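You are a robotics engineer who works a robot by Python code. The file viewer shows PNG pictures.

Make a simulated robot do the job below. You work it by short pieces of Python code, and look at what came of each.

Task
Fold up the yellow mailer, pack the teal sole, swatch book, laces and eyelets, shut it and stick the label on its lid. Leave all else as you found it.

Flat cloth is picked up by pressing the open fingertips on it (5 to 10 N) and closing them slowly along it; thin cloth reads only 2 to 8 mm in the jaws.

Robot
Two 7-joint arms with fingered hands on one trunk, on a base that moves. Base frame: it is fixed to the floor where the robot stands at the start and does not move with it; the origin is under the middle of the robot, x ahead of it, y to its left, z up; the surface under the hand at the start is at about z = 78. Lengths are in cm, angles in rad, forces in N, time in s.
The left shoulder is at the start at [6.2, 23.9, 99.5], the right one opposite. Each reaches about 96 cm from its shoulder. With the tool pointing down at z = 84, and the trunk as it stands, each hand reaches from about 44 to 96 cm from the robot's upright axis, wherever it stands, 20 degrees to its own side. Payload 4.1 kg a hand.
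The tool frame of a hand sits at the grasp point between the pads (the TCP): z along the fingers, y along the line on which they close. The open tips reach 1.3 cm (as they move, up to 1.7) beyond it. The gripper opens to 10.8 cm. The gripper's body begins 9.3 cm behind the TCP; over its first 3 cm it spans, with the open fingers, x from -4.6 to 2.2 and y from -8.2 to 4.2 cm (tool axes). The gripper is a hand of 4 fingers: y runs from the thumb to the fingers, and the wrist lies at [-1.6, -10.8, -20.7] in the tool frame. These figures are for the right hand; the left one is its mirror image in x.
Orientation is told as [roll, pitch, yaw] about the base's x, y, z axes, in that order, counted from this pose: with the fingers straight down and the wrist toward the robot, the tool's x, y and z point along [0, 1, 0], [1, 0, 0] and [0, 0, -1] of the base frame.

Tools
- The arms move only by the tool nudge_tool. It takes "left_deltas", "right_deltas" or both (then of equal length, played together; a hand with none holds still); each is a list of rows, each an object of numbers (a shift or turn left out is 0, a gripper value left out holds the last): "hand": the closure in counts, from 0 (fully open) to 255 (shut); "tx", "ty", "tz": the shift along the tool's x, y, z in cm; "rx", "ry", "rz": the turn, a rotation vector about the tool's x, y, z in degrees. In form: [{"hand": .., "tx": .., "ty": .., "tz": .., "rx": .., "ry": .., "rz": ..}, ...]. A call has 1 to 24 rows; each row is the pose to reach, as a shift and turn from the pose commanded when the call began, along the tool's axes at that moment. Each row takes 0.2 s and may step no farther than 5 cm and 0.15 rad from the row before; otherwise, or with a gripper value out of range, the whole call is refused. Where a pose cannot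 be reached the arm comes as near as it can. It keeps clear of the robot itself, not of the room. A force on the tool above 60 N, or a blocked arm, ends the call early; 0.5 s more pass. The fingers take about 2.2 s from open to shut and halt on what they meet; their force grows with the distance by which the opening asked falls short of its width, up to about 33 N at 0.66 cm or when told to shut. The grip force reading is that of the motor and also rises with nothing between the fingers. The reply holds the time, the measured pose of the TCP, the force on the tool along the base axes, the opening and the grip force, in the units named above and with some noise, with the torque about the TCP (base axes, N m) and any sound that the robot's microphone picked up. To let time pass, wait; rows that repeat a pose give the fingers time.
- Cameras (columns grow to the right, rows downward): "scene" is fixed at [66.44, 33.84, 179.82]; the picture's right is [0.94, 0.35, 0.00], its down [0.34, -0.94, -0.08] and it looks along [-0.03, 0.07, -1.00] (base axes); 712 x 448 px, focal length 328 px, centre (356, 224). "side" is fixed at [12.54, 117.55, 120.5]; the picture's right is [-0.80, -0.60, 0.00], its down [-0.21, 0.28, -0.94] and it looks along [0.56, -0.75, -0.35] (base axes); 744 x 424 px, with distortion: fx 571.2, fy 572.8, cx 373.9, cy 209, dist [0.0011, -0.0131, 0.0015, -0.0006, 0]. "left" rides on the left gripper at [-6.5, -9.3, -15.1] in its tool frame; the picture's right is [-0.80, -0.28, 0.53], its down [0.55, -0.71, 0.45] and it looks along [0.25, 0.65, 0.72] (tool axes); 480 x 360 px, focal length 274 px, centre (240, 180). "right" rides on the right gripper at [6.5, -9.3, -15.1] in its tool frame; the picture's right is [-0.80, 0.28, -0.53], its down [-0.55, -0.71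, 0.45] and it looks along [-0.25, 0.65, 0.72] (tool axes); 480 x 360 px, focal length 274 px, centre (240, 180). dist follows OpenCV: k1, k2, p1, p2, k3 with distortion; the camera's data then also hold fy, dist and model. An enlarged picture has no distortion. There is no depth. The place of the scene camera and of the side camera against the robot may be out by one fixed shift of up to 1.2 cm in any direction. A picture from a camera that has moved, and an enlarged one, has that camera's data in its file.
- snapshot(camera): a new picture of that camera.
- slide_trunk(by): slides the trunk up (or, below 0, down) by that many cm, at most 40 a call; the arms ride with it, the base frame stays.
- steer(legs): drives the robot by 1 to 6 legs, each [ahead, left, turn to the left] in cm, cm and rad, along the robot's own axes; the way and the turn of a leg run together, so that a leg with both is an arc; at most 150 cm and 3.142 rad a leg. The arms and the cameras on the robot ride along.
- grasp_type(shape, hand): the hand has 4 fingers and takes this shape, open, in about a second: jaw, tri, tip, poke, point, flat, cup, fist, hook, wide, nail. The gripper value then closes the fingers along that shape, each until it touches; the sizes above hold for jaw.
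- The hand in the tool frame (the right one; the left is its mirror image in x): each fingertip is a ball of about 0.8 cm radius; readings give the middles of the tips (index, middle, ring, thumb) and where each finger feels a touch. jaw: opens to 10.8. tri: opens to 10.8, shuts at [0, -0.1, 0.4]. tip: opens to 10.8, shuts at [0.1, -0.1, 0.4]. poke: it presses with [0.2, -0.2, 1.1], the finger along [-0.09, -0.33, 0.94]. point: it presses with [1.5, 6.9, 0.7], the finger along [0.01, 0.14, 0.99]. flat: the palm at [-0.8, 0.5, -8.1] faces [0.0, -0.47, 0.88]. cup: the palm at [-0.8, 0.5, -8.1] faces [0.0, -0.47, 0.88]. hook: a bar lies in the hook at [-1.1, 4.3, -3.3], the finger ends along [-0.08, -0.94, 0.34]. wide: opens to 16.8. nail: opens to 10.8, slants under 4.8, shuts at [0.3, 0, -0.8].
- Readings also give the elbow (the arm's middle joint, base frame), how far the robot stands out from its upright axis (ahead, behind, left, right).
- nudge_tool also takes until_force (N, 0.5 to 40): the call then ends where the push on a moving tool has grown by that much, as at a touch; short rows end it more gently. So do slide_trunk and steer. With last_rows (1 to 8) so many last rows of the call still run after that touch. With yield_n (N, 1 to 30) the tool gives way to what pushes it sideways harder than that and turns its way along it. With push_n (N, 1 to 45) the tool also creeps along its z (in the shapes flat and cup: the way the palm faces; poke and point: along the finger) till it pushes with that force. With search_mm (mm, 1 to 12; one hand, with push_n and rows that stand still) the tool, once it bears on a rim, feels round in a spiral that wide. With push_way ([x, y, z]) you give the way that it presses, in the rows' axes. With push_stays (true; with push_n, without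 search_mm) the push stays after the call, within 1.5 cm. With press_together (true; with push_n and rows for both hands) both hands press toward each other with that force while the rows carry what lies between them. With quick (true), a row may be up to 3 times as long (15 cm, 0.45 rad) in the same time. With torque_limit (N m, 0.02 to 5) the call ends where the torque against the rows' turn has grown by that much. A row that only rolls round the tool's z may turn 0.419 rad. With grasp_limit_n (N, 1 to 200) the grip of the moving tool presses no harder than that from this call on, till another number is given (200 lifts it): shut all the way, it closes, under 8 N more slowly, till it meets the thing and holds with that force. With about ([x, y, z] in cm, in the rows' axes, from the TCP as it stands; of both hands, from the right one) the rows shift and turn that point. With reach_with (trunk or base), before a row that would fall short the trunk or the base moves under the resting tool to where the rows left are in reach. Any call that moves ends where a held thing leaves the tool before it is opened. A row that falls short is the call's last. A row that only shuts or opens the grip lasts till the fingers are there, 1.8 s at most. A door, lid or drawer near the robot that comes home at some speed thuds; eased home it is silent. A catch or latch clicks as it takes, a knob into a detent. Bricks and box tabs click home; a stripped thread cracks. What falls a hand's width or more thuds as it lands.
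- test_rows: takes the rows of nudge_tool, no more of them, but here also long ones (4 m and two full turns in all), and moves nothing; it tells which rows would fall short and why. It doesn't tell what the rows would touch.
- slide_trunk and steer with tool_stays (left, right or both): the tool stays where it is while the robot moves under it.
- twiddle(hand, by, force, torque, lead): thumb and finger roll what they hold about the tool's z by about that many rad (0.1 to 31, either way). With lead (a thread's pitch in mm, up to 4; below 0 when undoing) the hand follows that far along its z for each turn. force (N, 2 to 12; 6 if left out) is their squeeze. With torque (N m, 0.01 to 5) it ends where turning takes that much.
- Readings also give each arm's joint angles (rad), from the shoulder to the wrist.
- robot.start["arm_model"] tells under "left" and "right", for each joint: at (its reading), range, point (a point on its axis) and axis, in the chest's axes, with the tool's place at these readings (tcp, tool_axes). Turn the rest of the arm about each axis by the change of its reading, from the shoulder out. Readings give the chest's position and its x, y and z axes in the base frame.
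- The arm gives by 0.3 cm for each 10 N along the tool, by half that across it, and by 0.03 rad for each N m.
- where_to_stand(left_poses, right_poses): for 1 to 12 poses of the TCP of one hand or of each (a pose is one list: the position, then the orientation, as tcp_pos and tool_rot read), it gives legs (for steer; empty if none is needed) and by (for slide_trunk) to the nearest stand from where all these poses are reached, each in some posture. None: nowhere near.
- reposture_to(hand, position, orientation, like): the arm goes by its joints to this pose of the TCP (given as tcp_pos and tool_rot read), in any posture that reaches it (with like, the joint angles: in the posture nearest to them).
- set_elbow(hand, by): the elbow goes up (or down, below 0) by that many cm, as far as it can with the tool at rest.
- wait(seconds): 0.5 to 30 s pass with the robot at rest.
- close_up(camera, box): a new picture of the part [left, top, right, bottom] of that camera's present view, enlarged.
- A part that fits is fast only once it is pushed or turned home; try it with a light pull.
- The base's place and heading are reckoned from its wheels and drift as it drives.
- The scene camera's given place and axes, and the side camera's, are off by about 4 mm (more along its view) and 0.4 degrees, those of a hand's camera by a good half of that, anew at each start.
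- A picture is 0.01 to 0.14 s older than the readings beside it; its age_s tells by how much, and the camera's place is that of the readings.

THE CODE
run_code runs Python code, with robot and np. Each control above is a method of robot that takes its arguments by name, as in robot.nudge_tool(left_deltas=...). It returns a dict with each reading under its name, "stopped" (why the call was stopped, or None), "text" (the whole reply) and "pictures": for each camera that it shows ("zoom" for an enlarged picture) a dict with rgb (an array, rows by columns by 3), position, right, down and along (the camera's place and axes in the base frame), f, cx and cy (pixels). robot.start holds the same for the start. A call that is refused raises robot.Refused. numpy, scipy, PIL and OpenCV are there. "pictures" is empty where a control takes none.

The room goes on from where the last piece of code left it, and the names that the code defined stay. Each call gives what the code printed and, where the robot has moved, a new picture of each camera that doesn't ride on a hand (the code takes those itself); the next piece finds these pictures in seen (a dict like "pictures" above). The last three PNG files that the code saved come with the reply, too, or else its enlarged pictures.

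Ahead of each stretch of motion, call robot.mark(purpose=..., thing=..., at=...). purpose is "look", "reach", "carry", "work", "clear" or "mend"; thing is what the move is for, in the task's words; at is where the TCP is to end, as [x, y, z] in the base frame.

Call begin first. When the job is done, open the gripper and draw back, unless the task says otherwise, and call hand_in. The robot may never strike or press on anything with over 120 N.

Request:
begin()

```text
The code runs in /workdir/runs/start0.
time_s: 0.0
left_tcp_pos: [37.48, 55.58, 89.47]
left_tool_rot: [-0.001, 0.002, -0.001]
left_contact_force: [-0.6, 0.1, 0.4]
left_torque: [0.0, -0.01, 0.0]
left_gripper_width: 10.75
left_finger_force: 0.1
left_shape: jaw
left_fingertips: [[-0.93, 6.05, 0.43], [0.94, 6.08, 0.46], [2.8, 6.15, -0.01], [0.7, -6.13, 0.19]]
left_joint angles: [-0.4, 1.206, 0.97, 2.34, 1.456, -1.602, 0.38]
left_elbow: [-0.53, 60.27, 89.3]
right_tcp_pos: [55.32, 10.03, 89.43]
right_tool_rot: [-0.004, 0.001, -0.002]
right_contact_force: [-0.4, -0.2, -0.1]
right_torque: [0.04, -0.01, 0.0]
right_gripper_width: 10.78
right_finger_force: 0.0
right_shape: jaw
right_fingertips: [[0.89, 6.11, 0.45], [-1.07, 6.28, 0.37], [-2.81, 6.26, -0.01], [-0.61, -6.06, 0.13]]
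right_joint angles: [1.669, 0.456, -1.08, 1.689, -2.065, 1.735, -1.662]
right_elbow: [47.24, -24.91, 107.41]
trunk travel left (down, up): [-50.0, 44.0]
robot x, y, heading: [-0.02, -0.29, 0.001]
stands out: [63.5, 28.9, 67.6, 32.0]
chest position: [0.29, 0.34, 99.38]
chest axes: [[1.0, 0.0, -0.0029], [0.0, 1.0, -0.0024], [0.0029, 0.0024, 1.0]]
at 0 s; pictures: scene, side
```

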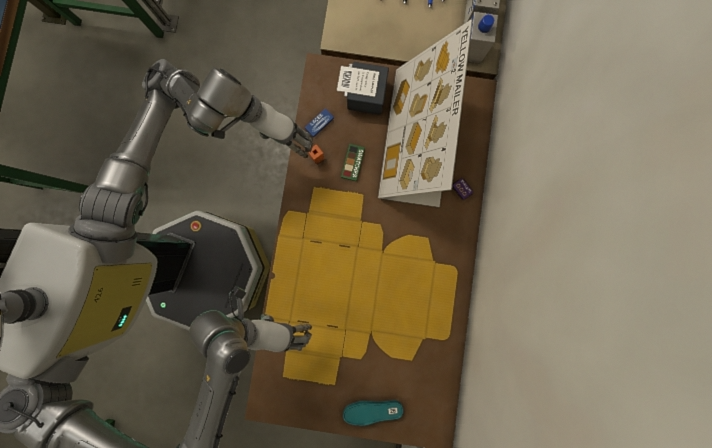

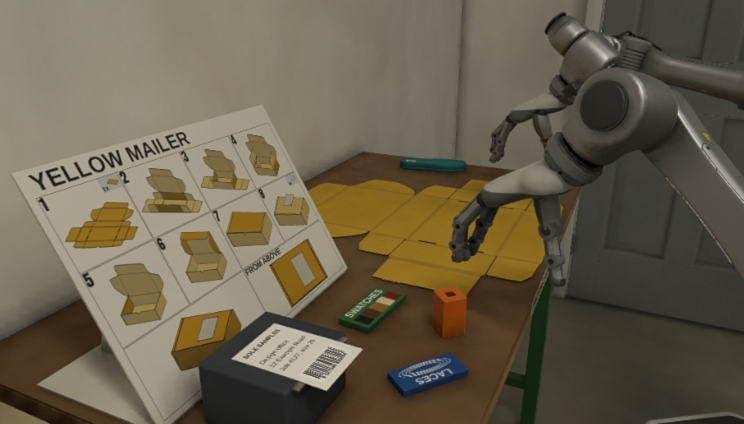

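```python
from PIL import Image
import cv2, os
print(robot.start.keys())
print(robot.start['arm_model'])
def save(p,name):
    Image.fromarray(np.asarray(p['rgb']).astype(np.uint8)).save(name)
def cu(cam,box,name):
    r=robot.close_up(camera=cam,box=box)
    p=r['pictures']['zoom']
    save(p,name)
    return p
p=cu('side',[0,90,360,424],'a.png'); print({k:(v if k!='rgb' else v.shape) for k,v in p.items()})
p2=cu('scene',[240,170,480,400],'b.png'); print({k:(v if k!='rgb' else v.shape) for k,v in p2.items()})
p3=cu('scene',[280,10,500,220],'c.png')
```

```text
dict_keys(['stopped', 'text', 'time_s', 'left_tcp_pos', 'left_tool_rot', 'left_contact_force', 'left_torque', 'left_gripper_width', 'left_finger_force', 'left_shape', 'left_fingertips', 'left_joint angles', 'left_elbow', 'right_tcp_pos', 'right_tool_rot', 'right_contact_force', 'right_torque', 'right_gripper_width', 'right_finger_force', 'right_shape', 'right_fingertips', 'right_joint angles', 'right_elbow', 'trunk travel left (down, up)', 'robot x, y, heading', 'stands out', 'chest position', 'chest axes', 'pictures', 'arm_model'])
{'left': {'at': [-0.39951, 1.20567, 0.97093, 2.34101, 1.45543, -1.60151, 0.37978], 'range': [[-1.15192, 2.96706], [-0.40143, 2.56563], [-2.56563, 2.56563], [0.03491, 2.51327], [-2.86234, 2.86234], [-2.00713, 2.00713], [-3.00197, 3.00197]], 'point': [[6.71, 16.33, 0.09], [5.87, 23.64, 0.27], [3.12, 34.21, -3.29], [-0.86, 60.06, -9.95], [7.9, 59.03, -3.33], [25.99, 56.71, 11.29], [29.32, 56.73, 6.91]], 'axis': [[0.0009, -0.9546, -0.2978], [0.9223, 0.1158, -0.3687], [0.2392, -0.9204, 0.3092], [0.5899, -0.1152, -0.7992], [-0.7201, 0.3727, -0.5852], [-0.295, -0.9279, -0.228], [-0.6056, -0.003, 0.7958]], 'slides': [False, False, False, False, False, False, False], 'tcp': [36.91, 55.17, -9.36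], 'tool_axes': [[0.0, 1.0, 0.0038], [1.0, 0.0, 0.0047], [0.0047, 0.0038, -1.0]]}, 'right': {'at': [1.66836, 0.45605, -1.08018, 1.68913, -2.06403, 1.73416, -1.66225], 'range': [[-1.15192, 2.96706], [-0.40143, 2.56563], [-2.56563, 2.56563], [0.03491, 2.51327], [-2.86234, 2.86234], [-2.00713, 2.00713], [-3.00197, 3.00197]], 'point': [[6.71, -16.8, 0.01], [8.87, -23.46, 2.28], [20.16, -24.84, 3.89], [46.78, -24.99, 8.3], [49.61, -14.63, 10.8], [43.85, 8.02, 11.09], [47.18, 8.03, 6.71]], 'axis': [[-0.0008, -0.956, 0.2933], [0.1001, -0.2919, -0.9512], [0.9828, -0.1203, 0.1403], [-0.1615, -0.1896, 0.9685], [-0.0268, 0.9818, 0.1878], [-0.7925, 0.0937, -0.6027], [0.6056, 0.003, -0.7958]], 'slides': [False, False, False, False, False, False, False], 'tcp': [54.77, 9.72, -9.55], 'tool_axes': [[0.0, 1.0, 0.0038], [1.0, 0.0, 0.0047], [0.0047, 0.0038, -1.0]]}}
{'position': array([ 12.54, 117.55, 120.5 ]), 'right': array([-0.801 , -0.5986,  0.    ]), 'down': array([-0.2082,  0.2786, -0.9375]), 'along': array([ 0.5612, -0.751 , -0.3479]), 'f': 724.8, 'cx': 482.1, 'cy': 151.3, 'age_s': 0.082, 'rgb': (423, 744, 3)}
{'position': array([ 66.44,  33.84, 179.82]), 'right': array([0.9385, 0.3453, 0.    ]), 'down': array([ 0.3442, -0.9356, -0.0792]), 'along': array([-0.0273,  0.0743, -0.9969]), 'f': 639.5, 'cx': 348.2, 'cy': 105.2, 'age_s': 0.057, 'rgb': (448, 712, 3)}
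at 0 s; pictures: a.png, b.png, c.png
```

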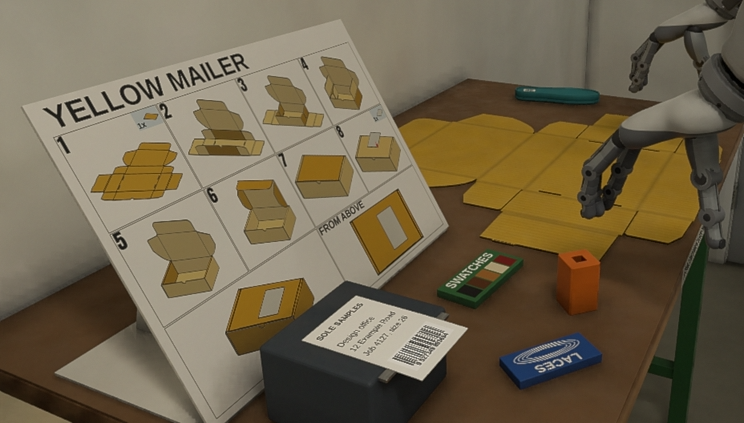

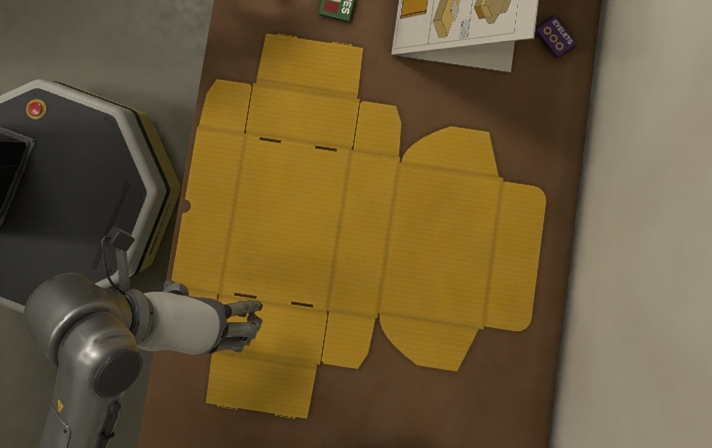

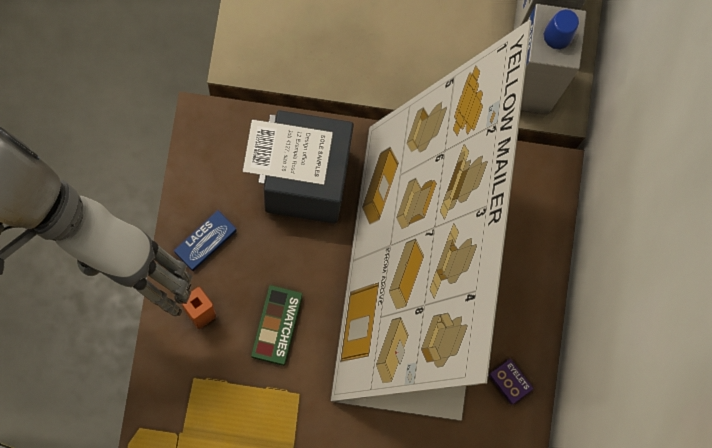

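```python
p=cu('side',[50,130,200,260],'a.png')
p=cu('side',[170,115,320,245],'b.png')
p=cu('side',[70,210,340,380],'c.png')
```

```text
at 0 s; pictures: a.png, b.png, c.png
```

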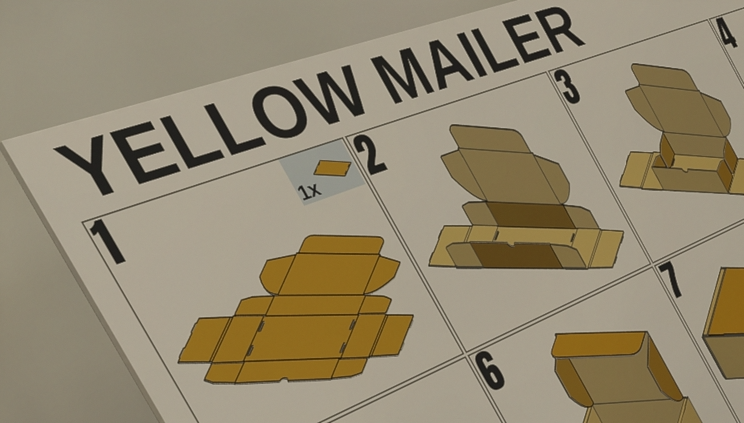

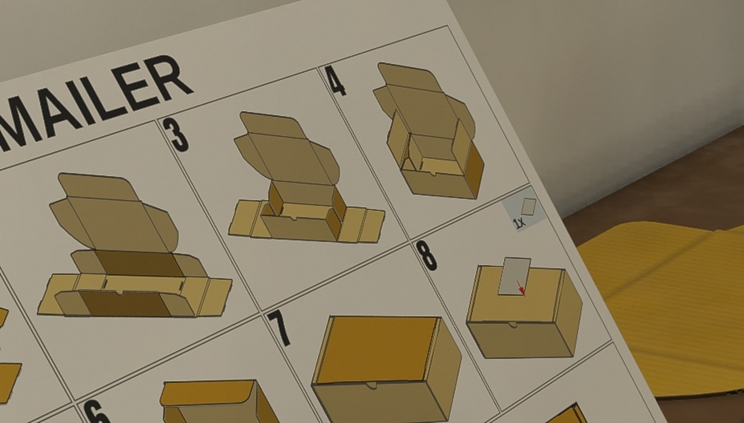

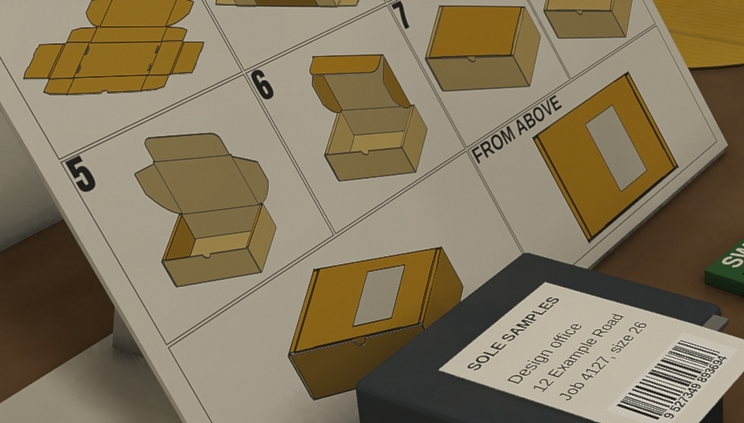

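```python
def ray(p,u,v):
    d=np.array(p['along'])+np.array(p['right'])*(u-p['cx'])/p['f']+np.array(p['down'])*(v-p['cy'])/p['f']
    return np.array(p['position'],float),d
def bp(p,u,v,z):
    o,d=ray(p,u,v); t=(z-o[2])/d[2]; return o+t*d
def proj(p,X):
    X=np.asarray(X,float)-np.array(p['position'])
    z=X@np.array(p['along'])
    return np.stack([p['cx']+p['f']*(X@np.array(p['right']))/z, p['cy']+p['f']*(X@np.array(p['down']))/z],-1)
def tri(*obs):
    A=np.zeros((3,3));b=np.zeros(3)
    for p,u,v in obs:
        o,d=ray(p,u,v); d=d/np.linalg.norm(d); M=np.eye(3)-np.outer(d,d); A+=M;b+=M@o
    X=np.linalg.solve(A,b)
    return X,[np.round(proj(p,X)-[u,v],1) for p,u,v in obs]
def ortho(p,z,x0,x1,y0,y1,s=12,name='o.png',grid=5):
    # picture: up = +x, left = +y
    W=int((y1-y0)*s);H=int((x1-x0)*s)
    yy,xx=np.meshgrid(y1-(np.arange(W)+.5)/s,x1-(np.arange(H)+.5)/s)
    uv=proj(p,np.stack([xx,yy,np.full_like(xx,z)],-1)).astype(np.float32)
    im=cv2.remap(np.ascontiguousarray(p['rgb']).astype(np.uint8),uv[...,0],uv[...,1],cv2.INTER_CUBIC)
    im=np.clip(im.astype(float)*1.3,0,255).astype(np.uint8)
    if grid:
      for x in np.arange(np.ceil(x0/grid)*grid,x1,grid):
        r=int((x1-x)*s); cv2.line(im,(0,r),(12,r),(255,255,255),1); cv2.putText(im,f'{x:g}',(14,r+4),0,0.4,(255,255,255),1)
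        for y in np.arange(np.ceil(y0/grid)*grid,y1,grid):
            c=int((y1-y)*s); cv2.circle(im,(c,r),1,(0,255,255),-1)
      for y in np.arange(np.ceil(y0/grid)*grid,y1,grid):
        c=int((y1-y)*s); cv2.line(im,(c,0),(c,12),(255,255,255),1); cv2.putText(im,f'{y:g}',(c-8,24),0,0.4,(255,255,255),1)
    Image.fromarray(im).save(name); return im
P0=robot.close_up(camera='scene',box=[240,170,480,400])['pictures']['zoom']
ortho(P0,78,40,115,-12,62,s=14,name='o.png')
p=cu('side',[250,130,600,330],'b.png')
p=cu('scene',[375,100,460,200],'c.png')
```

```text
at 0 s; pictures: o.png, b.png, c.png
```

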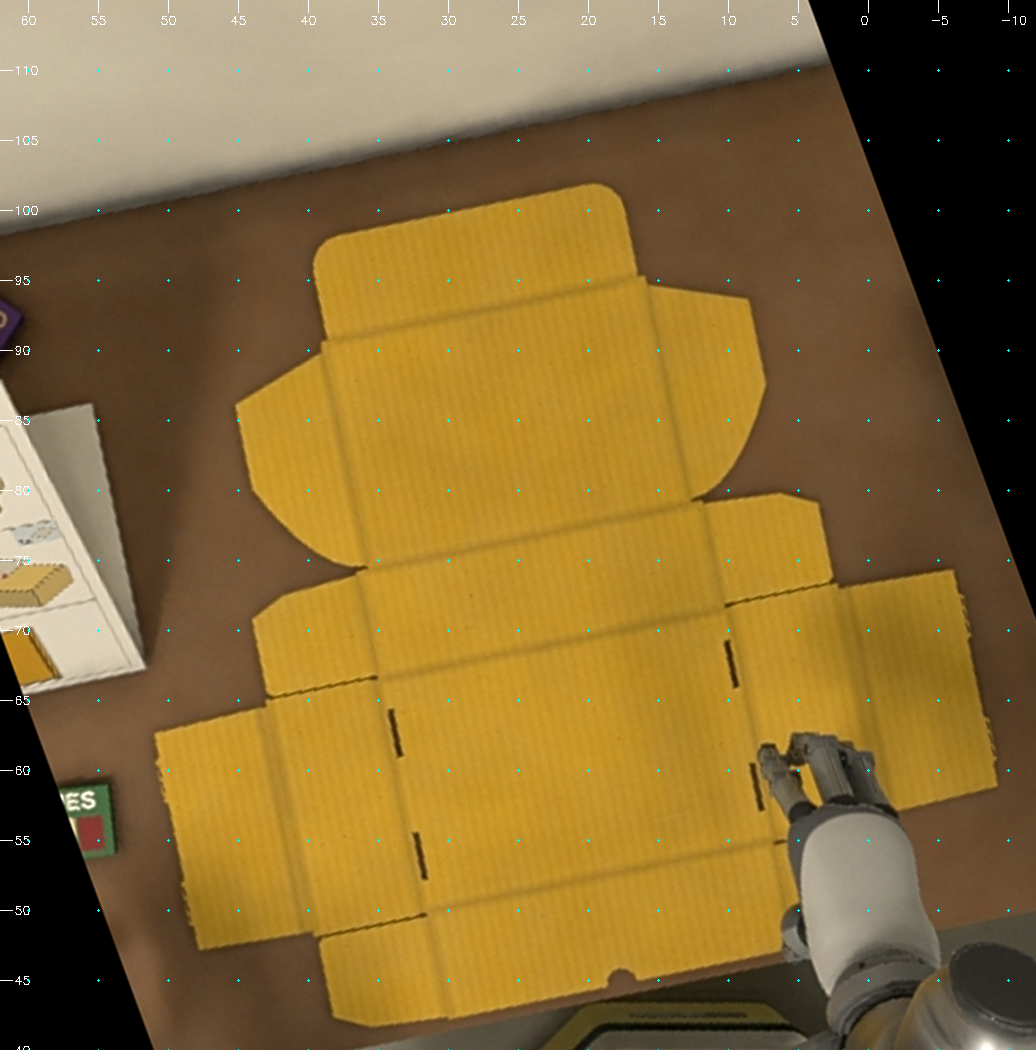

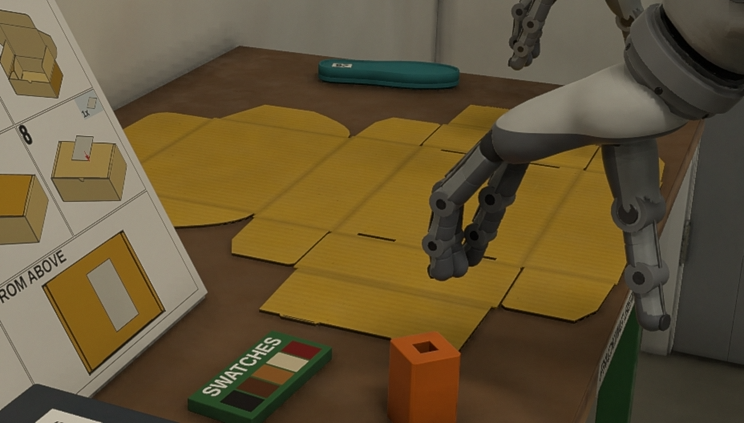

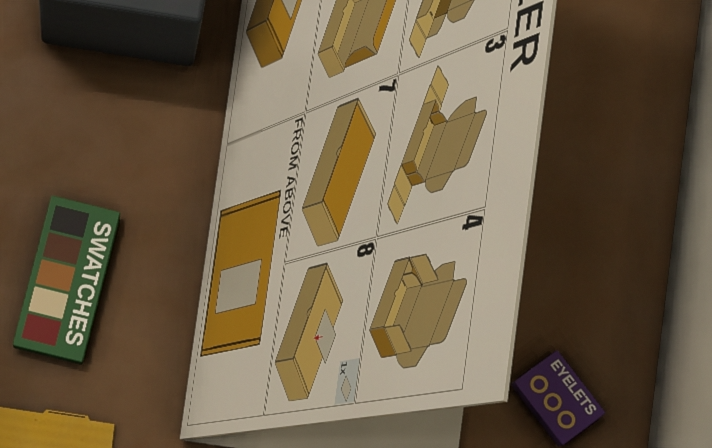

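```python
def snap(cam,name=None):
    r=robot.snapshot(camera=cam); p=r['pictures'][cam]
    if name:
        im=np.asarray(p['rgb']).astype(np.uint8)
        if cam in('left','right'): im=cv2.resize(im,None,fx=2,fy=2,interpolation=cv2.INTER_CUBIC)
        Image.fromarray(im).save(name)
    return p
L0=snap('left','a.png'); R0=snap('right','b.png')
print({k:v for k,v in R0.items() if k!='rgb'})
S0=snap('scene')
ortho(S0,78,25,115,-35,105,s=8,name='o.png',grid=10);
```

```text
{'position': array([ 46.05,  16.74, 104.63]), 'right': array([ 0.2834, -0.7979,  0.5321]), 'down': array([-0.7075, -0.5485, -0.4457]), 'along': array([ 0.6475, -0.2501, -0.7199]), 'f': 273.5, 'cx': 240.0, 'cy': 180.0, 'age_s': 0.036}
at 0 s; pictures: a.png, b.png, o.png
```

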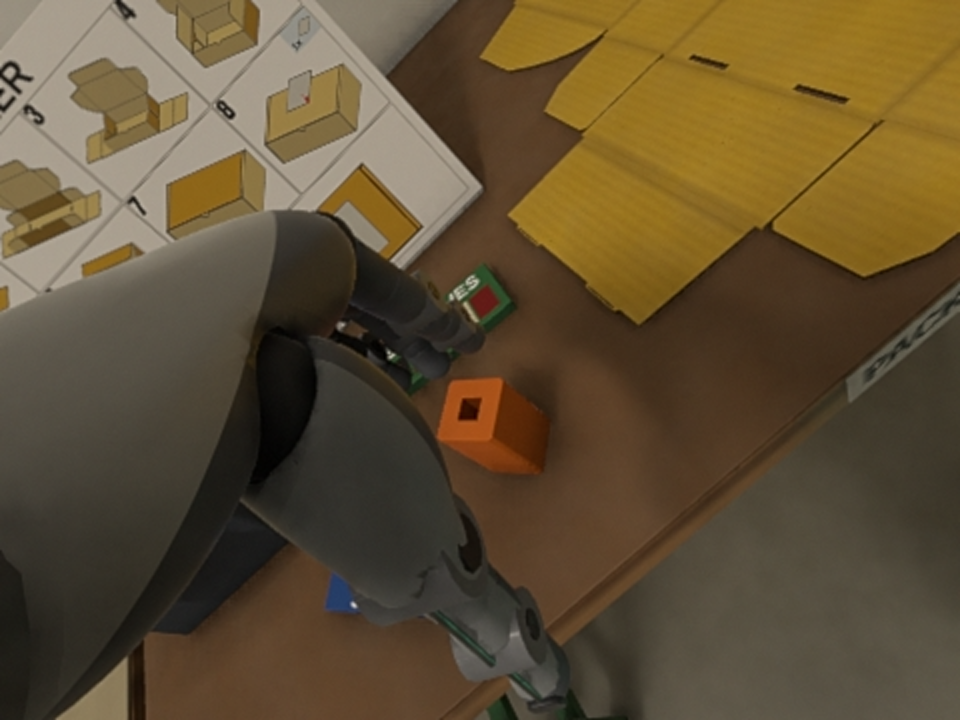

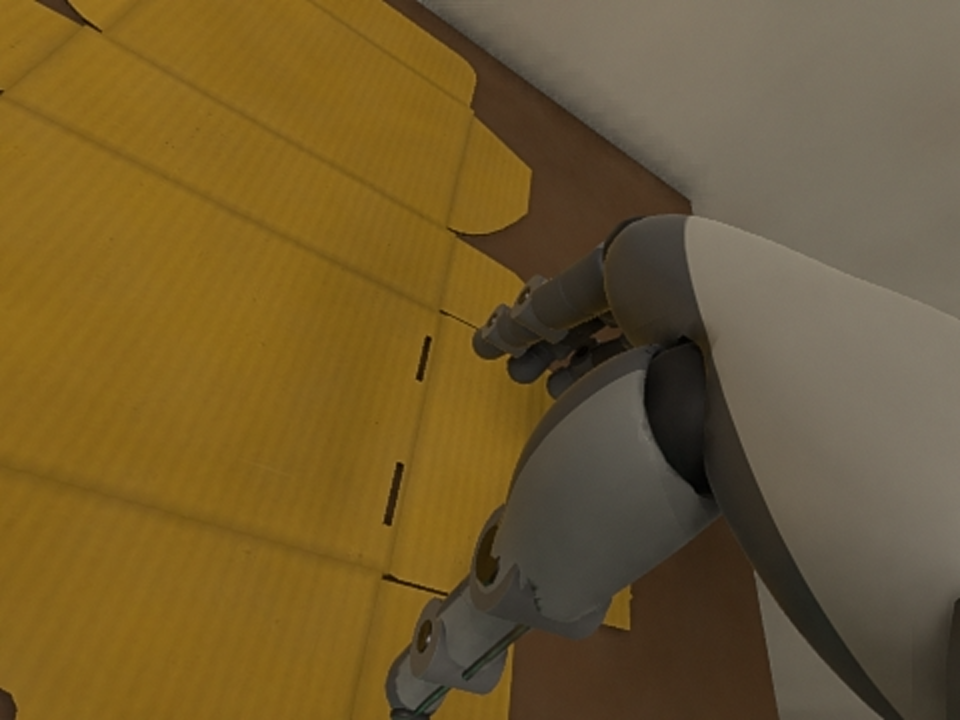

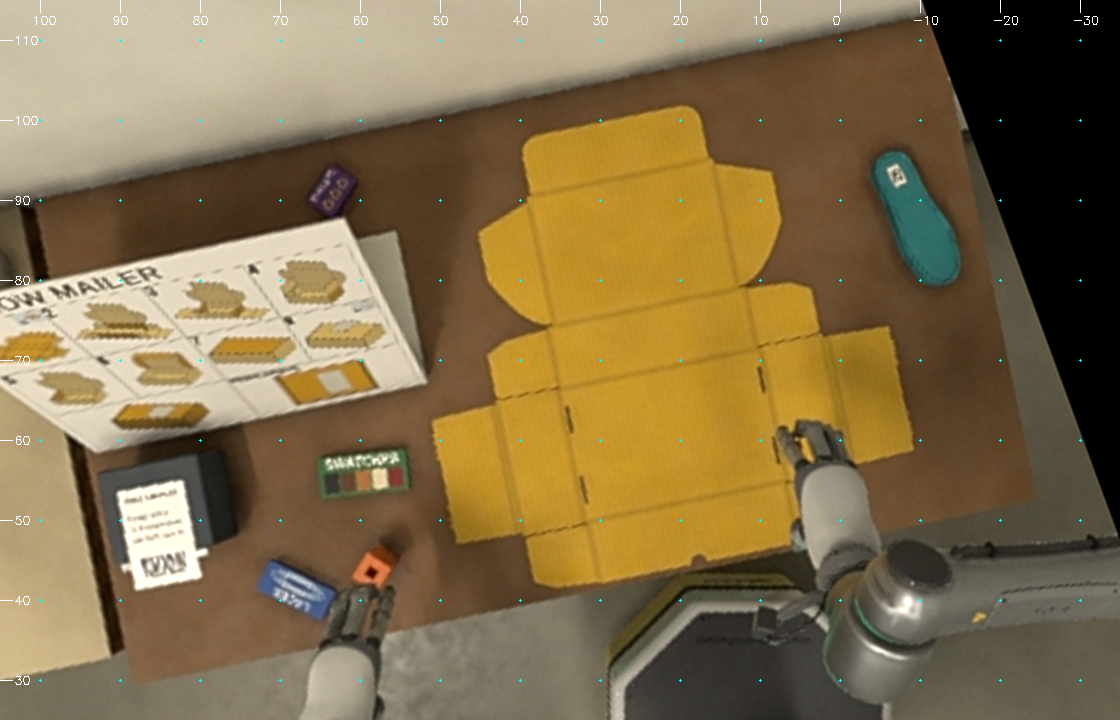

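```python
A=cu('side',[440,230,570,300],'a.png')
B=cu('side',[330,220,460,294],'b.png')
C=cu('left',[230,0,480,187],'c.png')
```

```text
at 0 s; pictures: a.png, b.png, c.png
```

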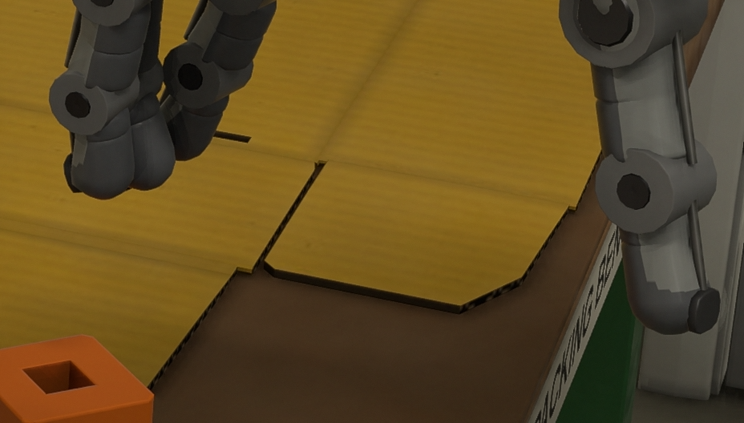

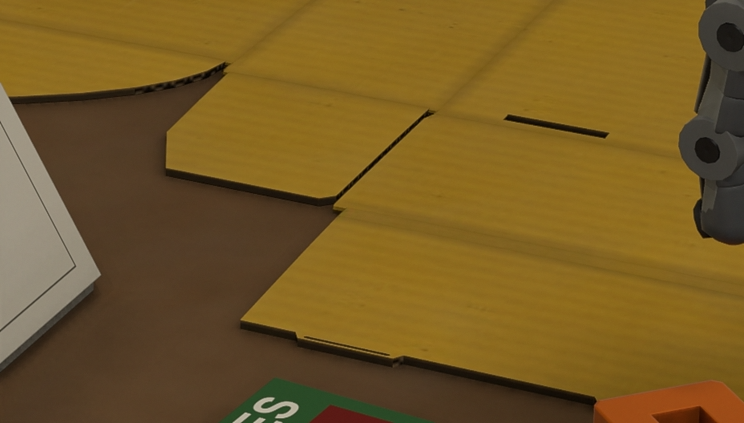

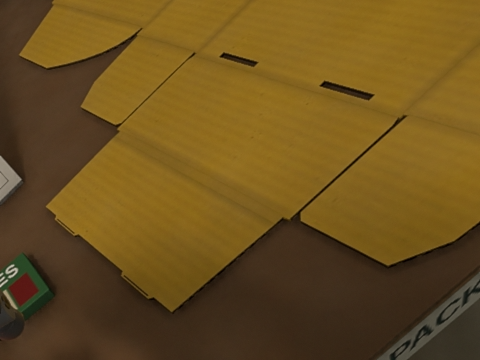

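```python
def big(p,name,k=2):
    im=np.asarray(p['rgb']).astype(np.uint8)
    im=cv2.resize(im,None,fx=k,fy=k,interpolation=cv2.INTER_CUBIC)
    Image.fromarray(im).save(name)
# back-left slot centre, cut ends, corners
def sc(px,py): # from first ortho picture (s=14,x1=115,y1=62,z=78)
    X=np.array([115-py/14,62-px/14,78]); return tuple(proj(P0,X))
pts={
 'slotBL':[(P0,*sc(396,733)),(B,557,125),(C,238,60)],
 'cutBL':[(P0,*sc(378,677)),(B,433,112),(C,194,53)],
 'cutFL':[(P0,*sc(427,915)),(A,322,162),(C,404,116)],
 'tipBL':[(P0,*sc(155,733)),(B,241,320),(C,47,207)],
 'earFL':[(P0,*sc(333,1016)),(A,462,306),(C,388,265)],
 'slotBR':[(P0,*sc(731,664)),(R0,424/2,358/2)],
 'slotFR':[(P0,*sc(757,787)),(R0,393.5/2,494/2)],
 'cutBR':[(P0,*sc(724,605)),(R0,441/2,312/2)],
 'cutFR':[(P0,*sc(773,842)),(R0,384/2,577/2)],
}
for k,o in pts.items():
    X,e=tri(*o); print(k,np.round(X,2),e,[np.round(bp(p,u,v,78.3)[:2],2) for p,u,v in o])
```

```text
slotBL [62.75 34.09 78.18] [array([ 1.4, -2. ]), array([-4.1, -2.3]), array([ 7.3, -2.1])] [array([62.66, 33.71]), array([62.39, 34.42]), array([62.9 , 34.55])]
cutBL [66.72 35.4  78.15] [array([ 1.4, -2.2]), array([-5.1, -4.8]), array([ 7.3, -1.1])] [array([66.65, 34.99]), array([66.17, 35.93]), array([66.98, 35.85])]
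cutFL [49.87 31.84 77.99] [array([ 2.1, -1.5]), array([-1.7, -1.8]), array([ 9.9, -1.9])] [array([49.7, 31.5]), array([49.49, 32.56]), array([49.9 , 32.38])]
tipBL [62.59 51.25 78.19] [array([ 0.4, -2.2]), array([-4.2, -1.8]), array([ 5. , -1.8])] [array([62.66, 50.88]), array([62.29, 51.45]), array([62.65, 51.66])]
earFL [42.54 38.46 78.05] [array([ 1.2, -1.2]), array([-3.5, -0.1]), array([ 8.4, -1.4])] [array([42.51, 38.2 ]), array([42.28, 38.88]), array([42.58, 38.85])]
slotBR [67.56 10.4  78.02] [array([ 1.3, -3.8]), array([4.3, 1.9])] [array([67.57,  9.85]), array([67.21, 11.07])]
slotFR [58.8   8.46 77.59] [array([ 1.7, -3.7]), array([5. , 2.5])] [array([58.81,  8.  ]), array([58.43,  9.29])]
cutBR [71.77 10.82 77.95] [array([ 1.1, -3.4]), array([3.5, 1.6])] [array([71.77, 10.35]), array([71.3 , 11.43])]
cutFR [54.85  7.07 77.07] [array([ 1.8, -3. ]), array([4.4, 2.7])] [array([54.9 ,  6.86]), array([54.48,  8.03])]
at 0 s; pictures: none, as the robot has not moved
```

```python
SC_OFF=np.array([-0.1,1.0,0.0]); SD_OFF=np.array([0.4,0.0,0.0])
def fix(p,cam):
    q=dict(p)
    if cam=='scene': q['position']=np.array(p['position'])+SC_OFF
    if cam=='side': q['position']=np.array(p['position'])+SD_OFF
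    return q
def zoom(cam,box,name=None):
    p=fix(robot.close_up(camera=cam,box=[int(v) for v in box])['pictures']['zoom'],cam)
    if name: save(p,name)
    return p
BOX=dict(c=np.array([60.65,21.9]),th=np.radians(11.7))
def W(a,b,z,B=None):
    B=B or BOX
    c,s=np.cos(B['th']),np.sin(B['th'])
    a=np.asarray(a,float);b=np.asarray(b,float)
    return np.stack([B['c'][0]+a*c-b*s,B['c'][1]+a*s+b*c,z+0*a],-1)
def toB(X,B=None):
    B=B or BOX
    c,s=np.cos(B['th']),np.sin(B['th']); X=np.asarray(X,float)
    d=X[...,:2]-B['c']
    return np.stack([d[...,0]*c+d[...,1]*s,-d[...,0]*s+d[...,1]*c,X[...,2]],-1)
def orthoB(p,z,a0,a1,b0,b1,s=14,name='o.png',grid=5,B=None,gain=1.3):
    Wd=int((b1-b0)*s);H=int((a1-a0)*s)
    bb,aa=np.meshgrid(b1-(np.arange(Wd)+.5)/s,a1-(np.arange(H)+.5)/s)
    uv=proj(p,W(aa,bb,z,B)).astype(np.float32)
    im=cv2.remap(np.ascontiguousarray(p['rgb']).astype(np.uint8),uv[...,0],uv[...,1],cv2.INTER_CUBIC)
    im=np.clip(im.astype(float)*gain,0,255).astype(np.uint8)
    if grid:
      for x in np.arange(np.ceil(a0/grid)*grid,a1,grid):
        r=int((a1-x)*s); cv2.line(im,(0,r),(12,r),(255,255,255),1); cv2.putText(im,f'{x:g}',(14,r+4),0,0.4,(255,255,255),1)
        for y in np.arange(np.ceil(b0/grid)*grid,b1,grid):
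            c=int((b1-y)*s); cv2.circle(im,(c,r),1,(0,0,255),-1)
      for y in np.arange(np.ceil(b0/grid)*grid,b1,grid):
        c=int((b1-y)*s); cv2.line(im,(c,0),(c,12),(255,255,255),1); cv2.putText(im,f'{y:g}',(c-8,24),0,0.4,(255,255,255),1)
    if name: Image.fromarray(im).save(name)
    return im
Z1=zoom('scene',[255,180,400,290])
orthoB(Z1,78.3,-20,20,0,32,s=25,name='a.png',grid=2)
Z2=zoom('scene',[340,210,470,370])
orthoB(Z2,78.3,6,46,-22,22,s=22,name='b.png',grid=2)
orthoB(fix(S0,'scene'),78.3,-25,55,-45,80,s=9,name='c.png',grid=5);
```

```text
at 0 s; pictures: a.png, b.png, c.png
```

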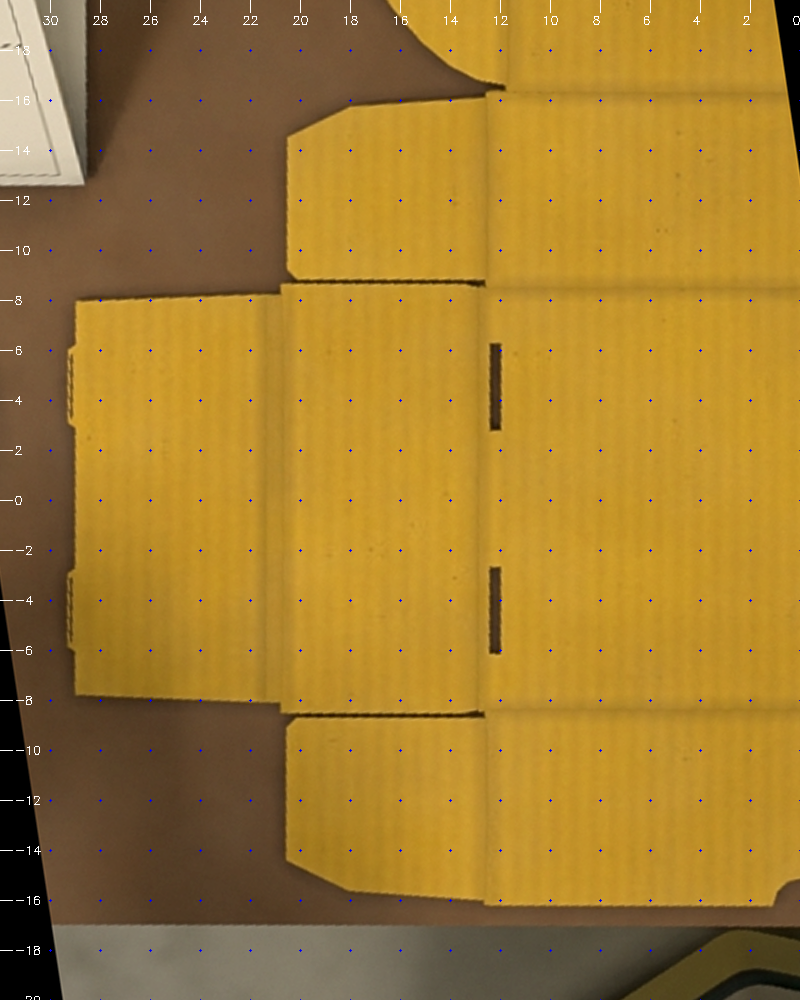

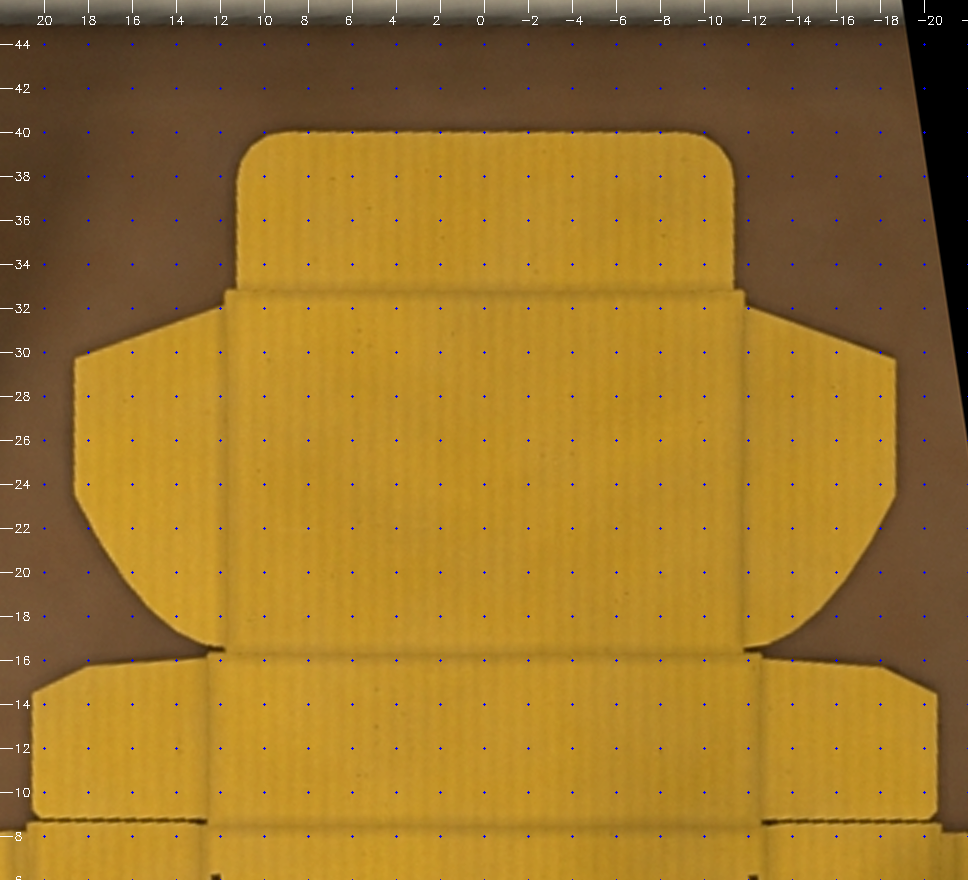

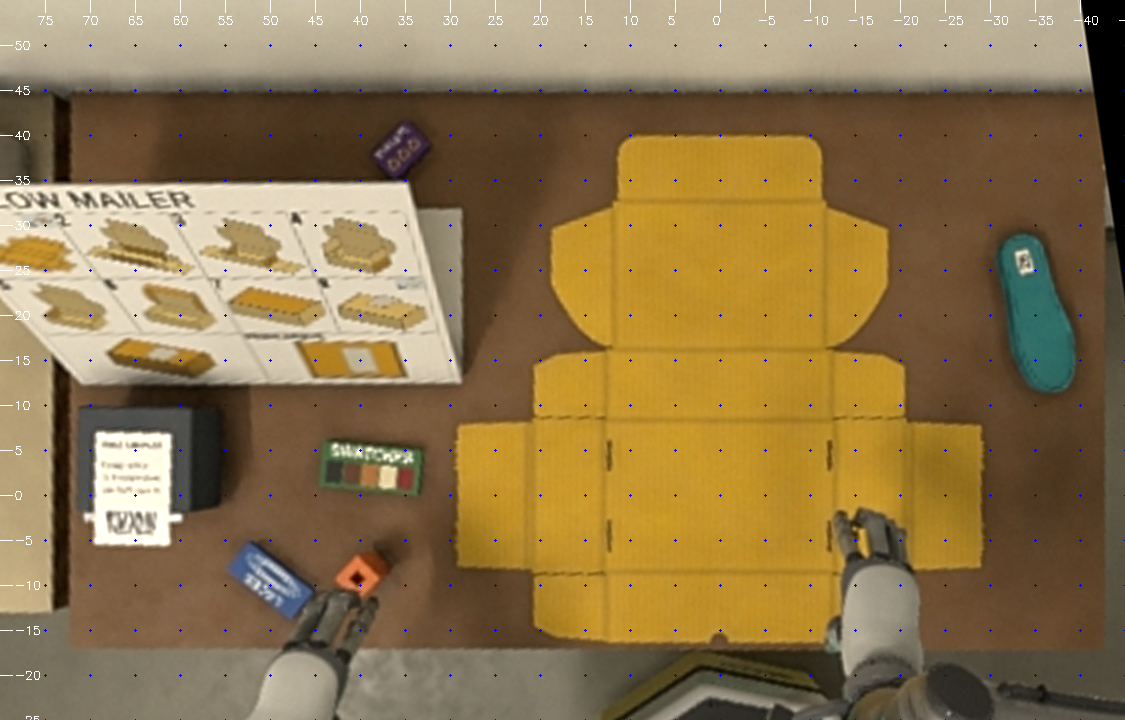

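```python
from scipy.spatial.transform import Rotation as Rot, Slerp
from scipy.optimize import least_squares
RT0=np.array([[0,1,0],[1,0,0],[0,0,-1.]]).T
def rpy2R(r): return Rot.from_euler('xyz',r).as_matrix()@RT0
def R2rpy(R): return Rot.from_matrix(R@RT0.T).as_euler('xyz')
def rv(v): return Rot.from_rotvec(np.array(v,float)).as_matrix()
AM=robot.start['arm_model']
def fk(h,q,chest_p,chest_R):
    m=AM[h]; T=np.eye(4); pts=[]; axs=[]
    for i in range(7):
        p=np.array(m['point'][i]); ax=np.array(m['axis'][i]); ax=ax/np.linalg.norm(ax)
        pts.append(T[:3,:3]@p+T[:3,3]); axs.append(T[:3,:3]@ax)
        R=rv(ax*(q[i]-m['at'][i])); Ti=np.eye(4); Ti[:3,:3]=R; Ti[:3,3]=p-R@p; T=T@Ti
    tcp=T[:3,:3]@np.array(m['tcp'])+T[:3,3]; R=T[:3,:3]@np.array(m['tool_axes']).T
    return chest_p+chest_R@tcp, chest_R@R, np.array(pts)@chest_R.T+chest_p, np.array(axs)@chest_R.T
ST=dict(robot.start)
def chest(): return np.array(ST['chest position']),np.array(ST['chest axes']).T
for h in('left','right'):
    p,R,pts,_=fk(h,ST[h+'_joint angles'],*chest()); print(h,np.round(p,2),np.round(R2rpy(R),3)); print(np.round(pts,1))
def ik(h,p,R,q0,cp,cR,wq=0.02):
    rg=np.array(AM[h]['range']); mid=rg.mean(1); half=(rg[:,1]-rg[:,0])/2
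    def f(q):
        pp,RR,_,_=fk(h,q,cp,cR)
        return np.r_[pp-p,20*Rot.from_matrix(RR@R.T).as_rotvec(),wq*10*(q-q0),0.3*((q-mid)/half)**7]
    s=least_squares(f,np.clip(q0,rg[:,0]+.02,rg[:,1]-.02),bounds=(rg[:,0]+.01,rg[:,1]-.01))
    e=f(s.x); return s.x,np.linalg.norm(e[:6]),np.min(np.minimum(s.x-rg[:,0],rg[:,1]-s.x))
print(robot.start['text'])
print([m for m in dir(robot) if not m.startswith('_')])
```

```text
left [37.16 55.5  89.73] [0. 0. 0.]
[[  7.   16.7  99.4]
 [  6.2  24.   99.6]
 [  3.4  34.5  96. ]
 [ -0.6  60.4  89.3]
 [  8.2  59.4  95.9]
 [ 26.3  57.1 110.4]
 [ 29.7  57.1 106. ]]
right [55.06 10.03 89.69] [ 0.001 -0.003 -0.001]
[[  7.  -16.5  99.4]
 [  9.2 -23.1 101.7]
 [ 20.5 -24.5 103.3]
 [ 47.1 -24.6 107.6]
 [ 49.9 -14.3 110.1]
 [ 44.2   8.4 110.3]
 [ 47.5   8.4 106. ]]
time_s: 0.0
left_tcp_pos: [37.48, 55.58, 89.47]
left_tool_rot: [-0.001, 0.002, -0.001]
left_contact_force: [-0.6, 0.1, 0.4]
left_torque: [0.0, -0.01, 0.0]
left_gripper_width: 10.75
left_finger_force: 0.1
left_shape: jaw
left_fingertips: [[-0.93, 6.05, 0.43], [0.94, 6.08, 0.46], [2.8, 6.15, -0.01], [0.7, -6.13, 0.19]]
left_joint angles: [-0.4, 1.206, 0.97, 2.34, 1.456, -1.602, 0.38]
left_elbow: [-0.53, 60.27, 89.3]
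right_tcp_pos: [55.32, 10.03, 89.43]
right_tool_rot: [-0.004, 0.001, -0.002]
right_contact_force: [-0.4, -0.2, -0.1]
right_torque: [0.04, -0.01, 0.0]
right_gripper_width: 10.78
right_finger_force: 0.0
right_shape: jaw
right_fingertips: [[0.89, 6.11, 0.45], [-1.07, 6.28, 0.37], [-2.81, 6.26, -0.01], [-0.61, -6.06, 0.13]]
right_joint angles: [1.669, 0.456, -1.08, 1.689, -2.065, 1.735, -1.662]
right_elbow: [47.24, -24.91, 107.41]
trunk travel left (down, up): [-50.0, 44.0]
robot x, y, heading: [-0.02, -0.29, 0.001]
stands out: [63.5, 28.9, 67.6, 32.0]
chest position: [0.29, 0.34, 99.38]
chest axes: [[1.0, 0.0, -0.0029], [0.0, 1.0, -0.0024], [0.0029, 0.0024, 1.0]]
['Refused', 'start']
at 0 s; pictures: none, as the robot has not moved
```

```python
H1=zoom('side',[430,60,700,300],'a.png')
H2=zoom('side',[440,205,575,295],'b.png')
H3=zoom('right',[170,120,340,360],'c.png')
```

```text
at 0 s; pictures: a.png, b.png, c.png
```

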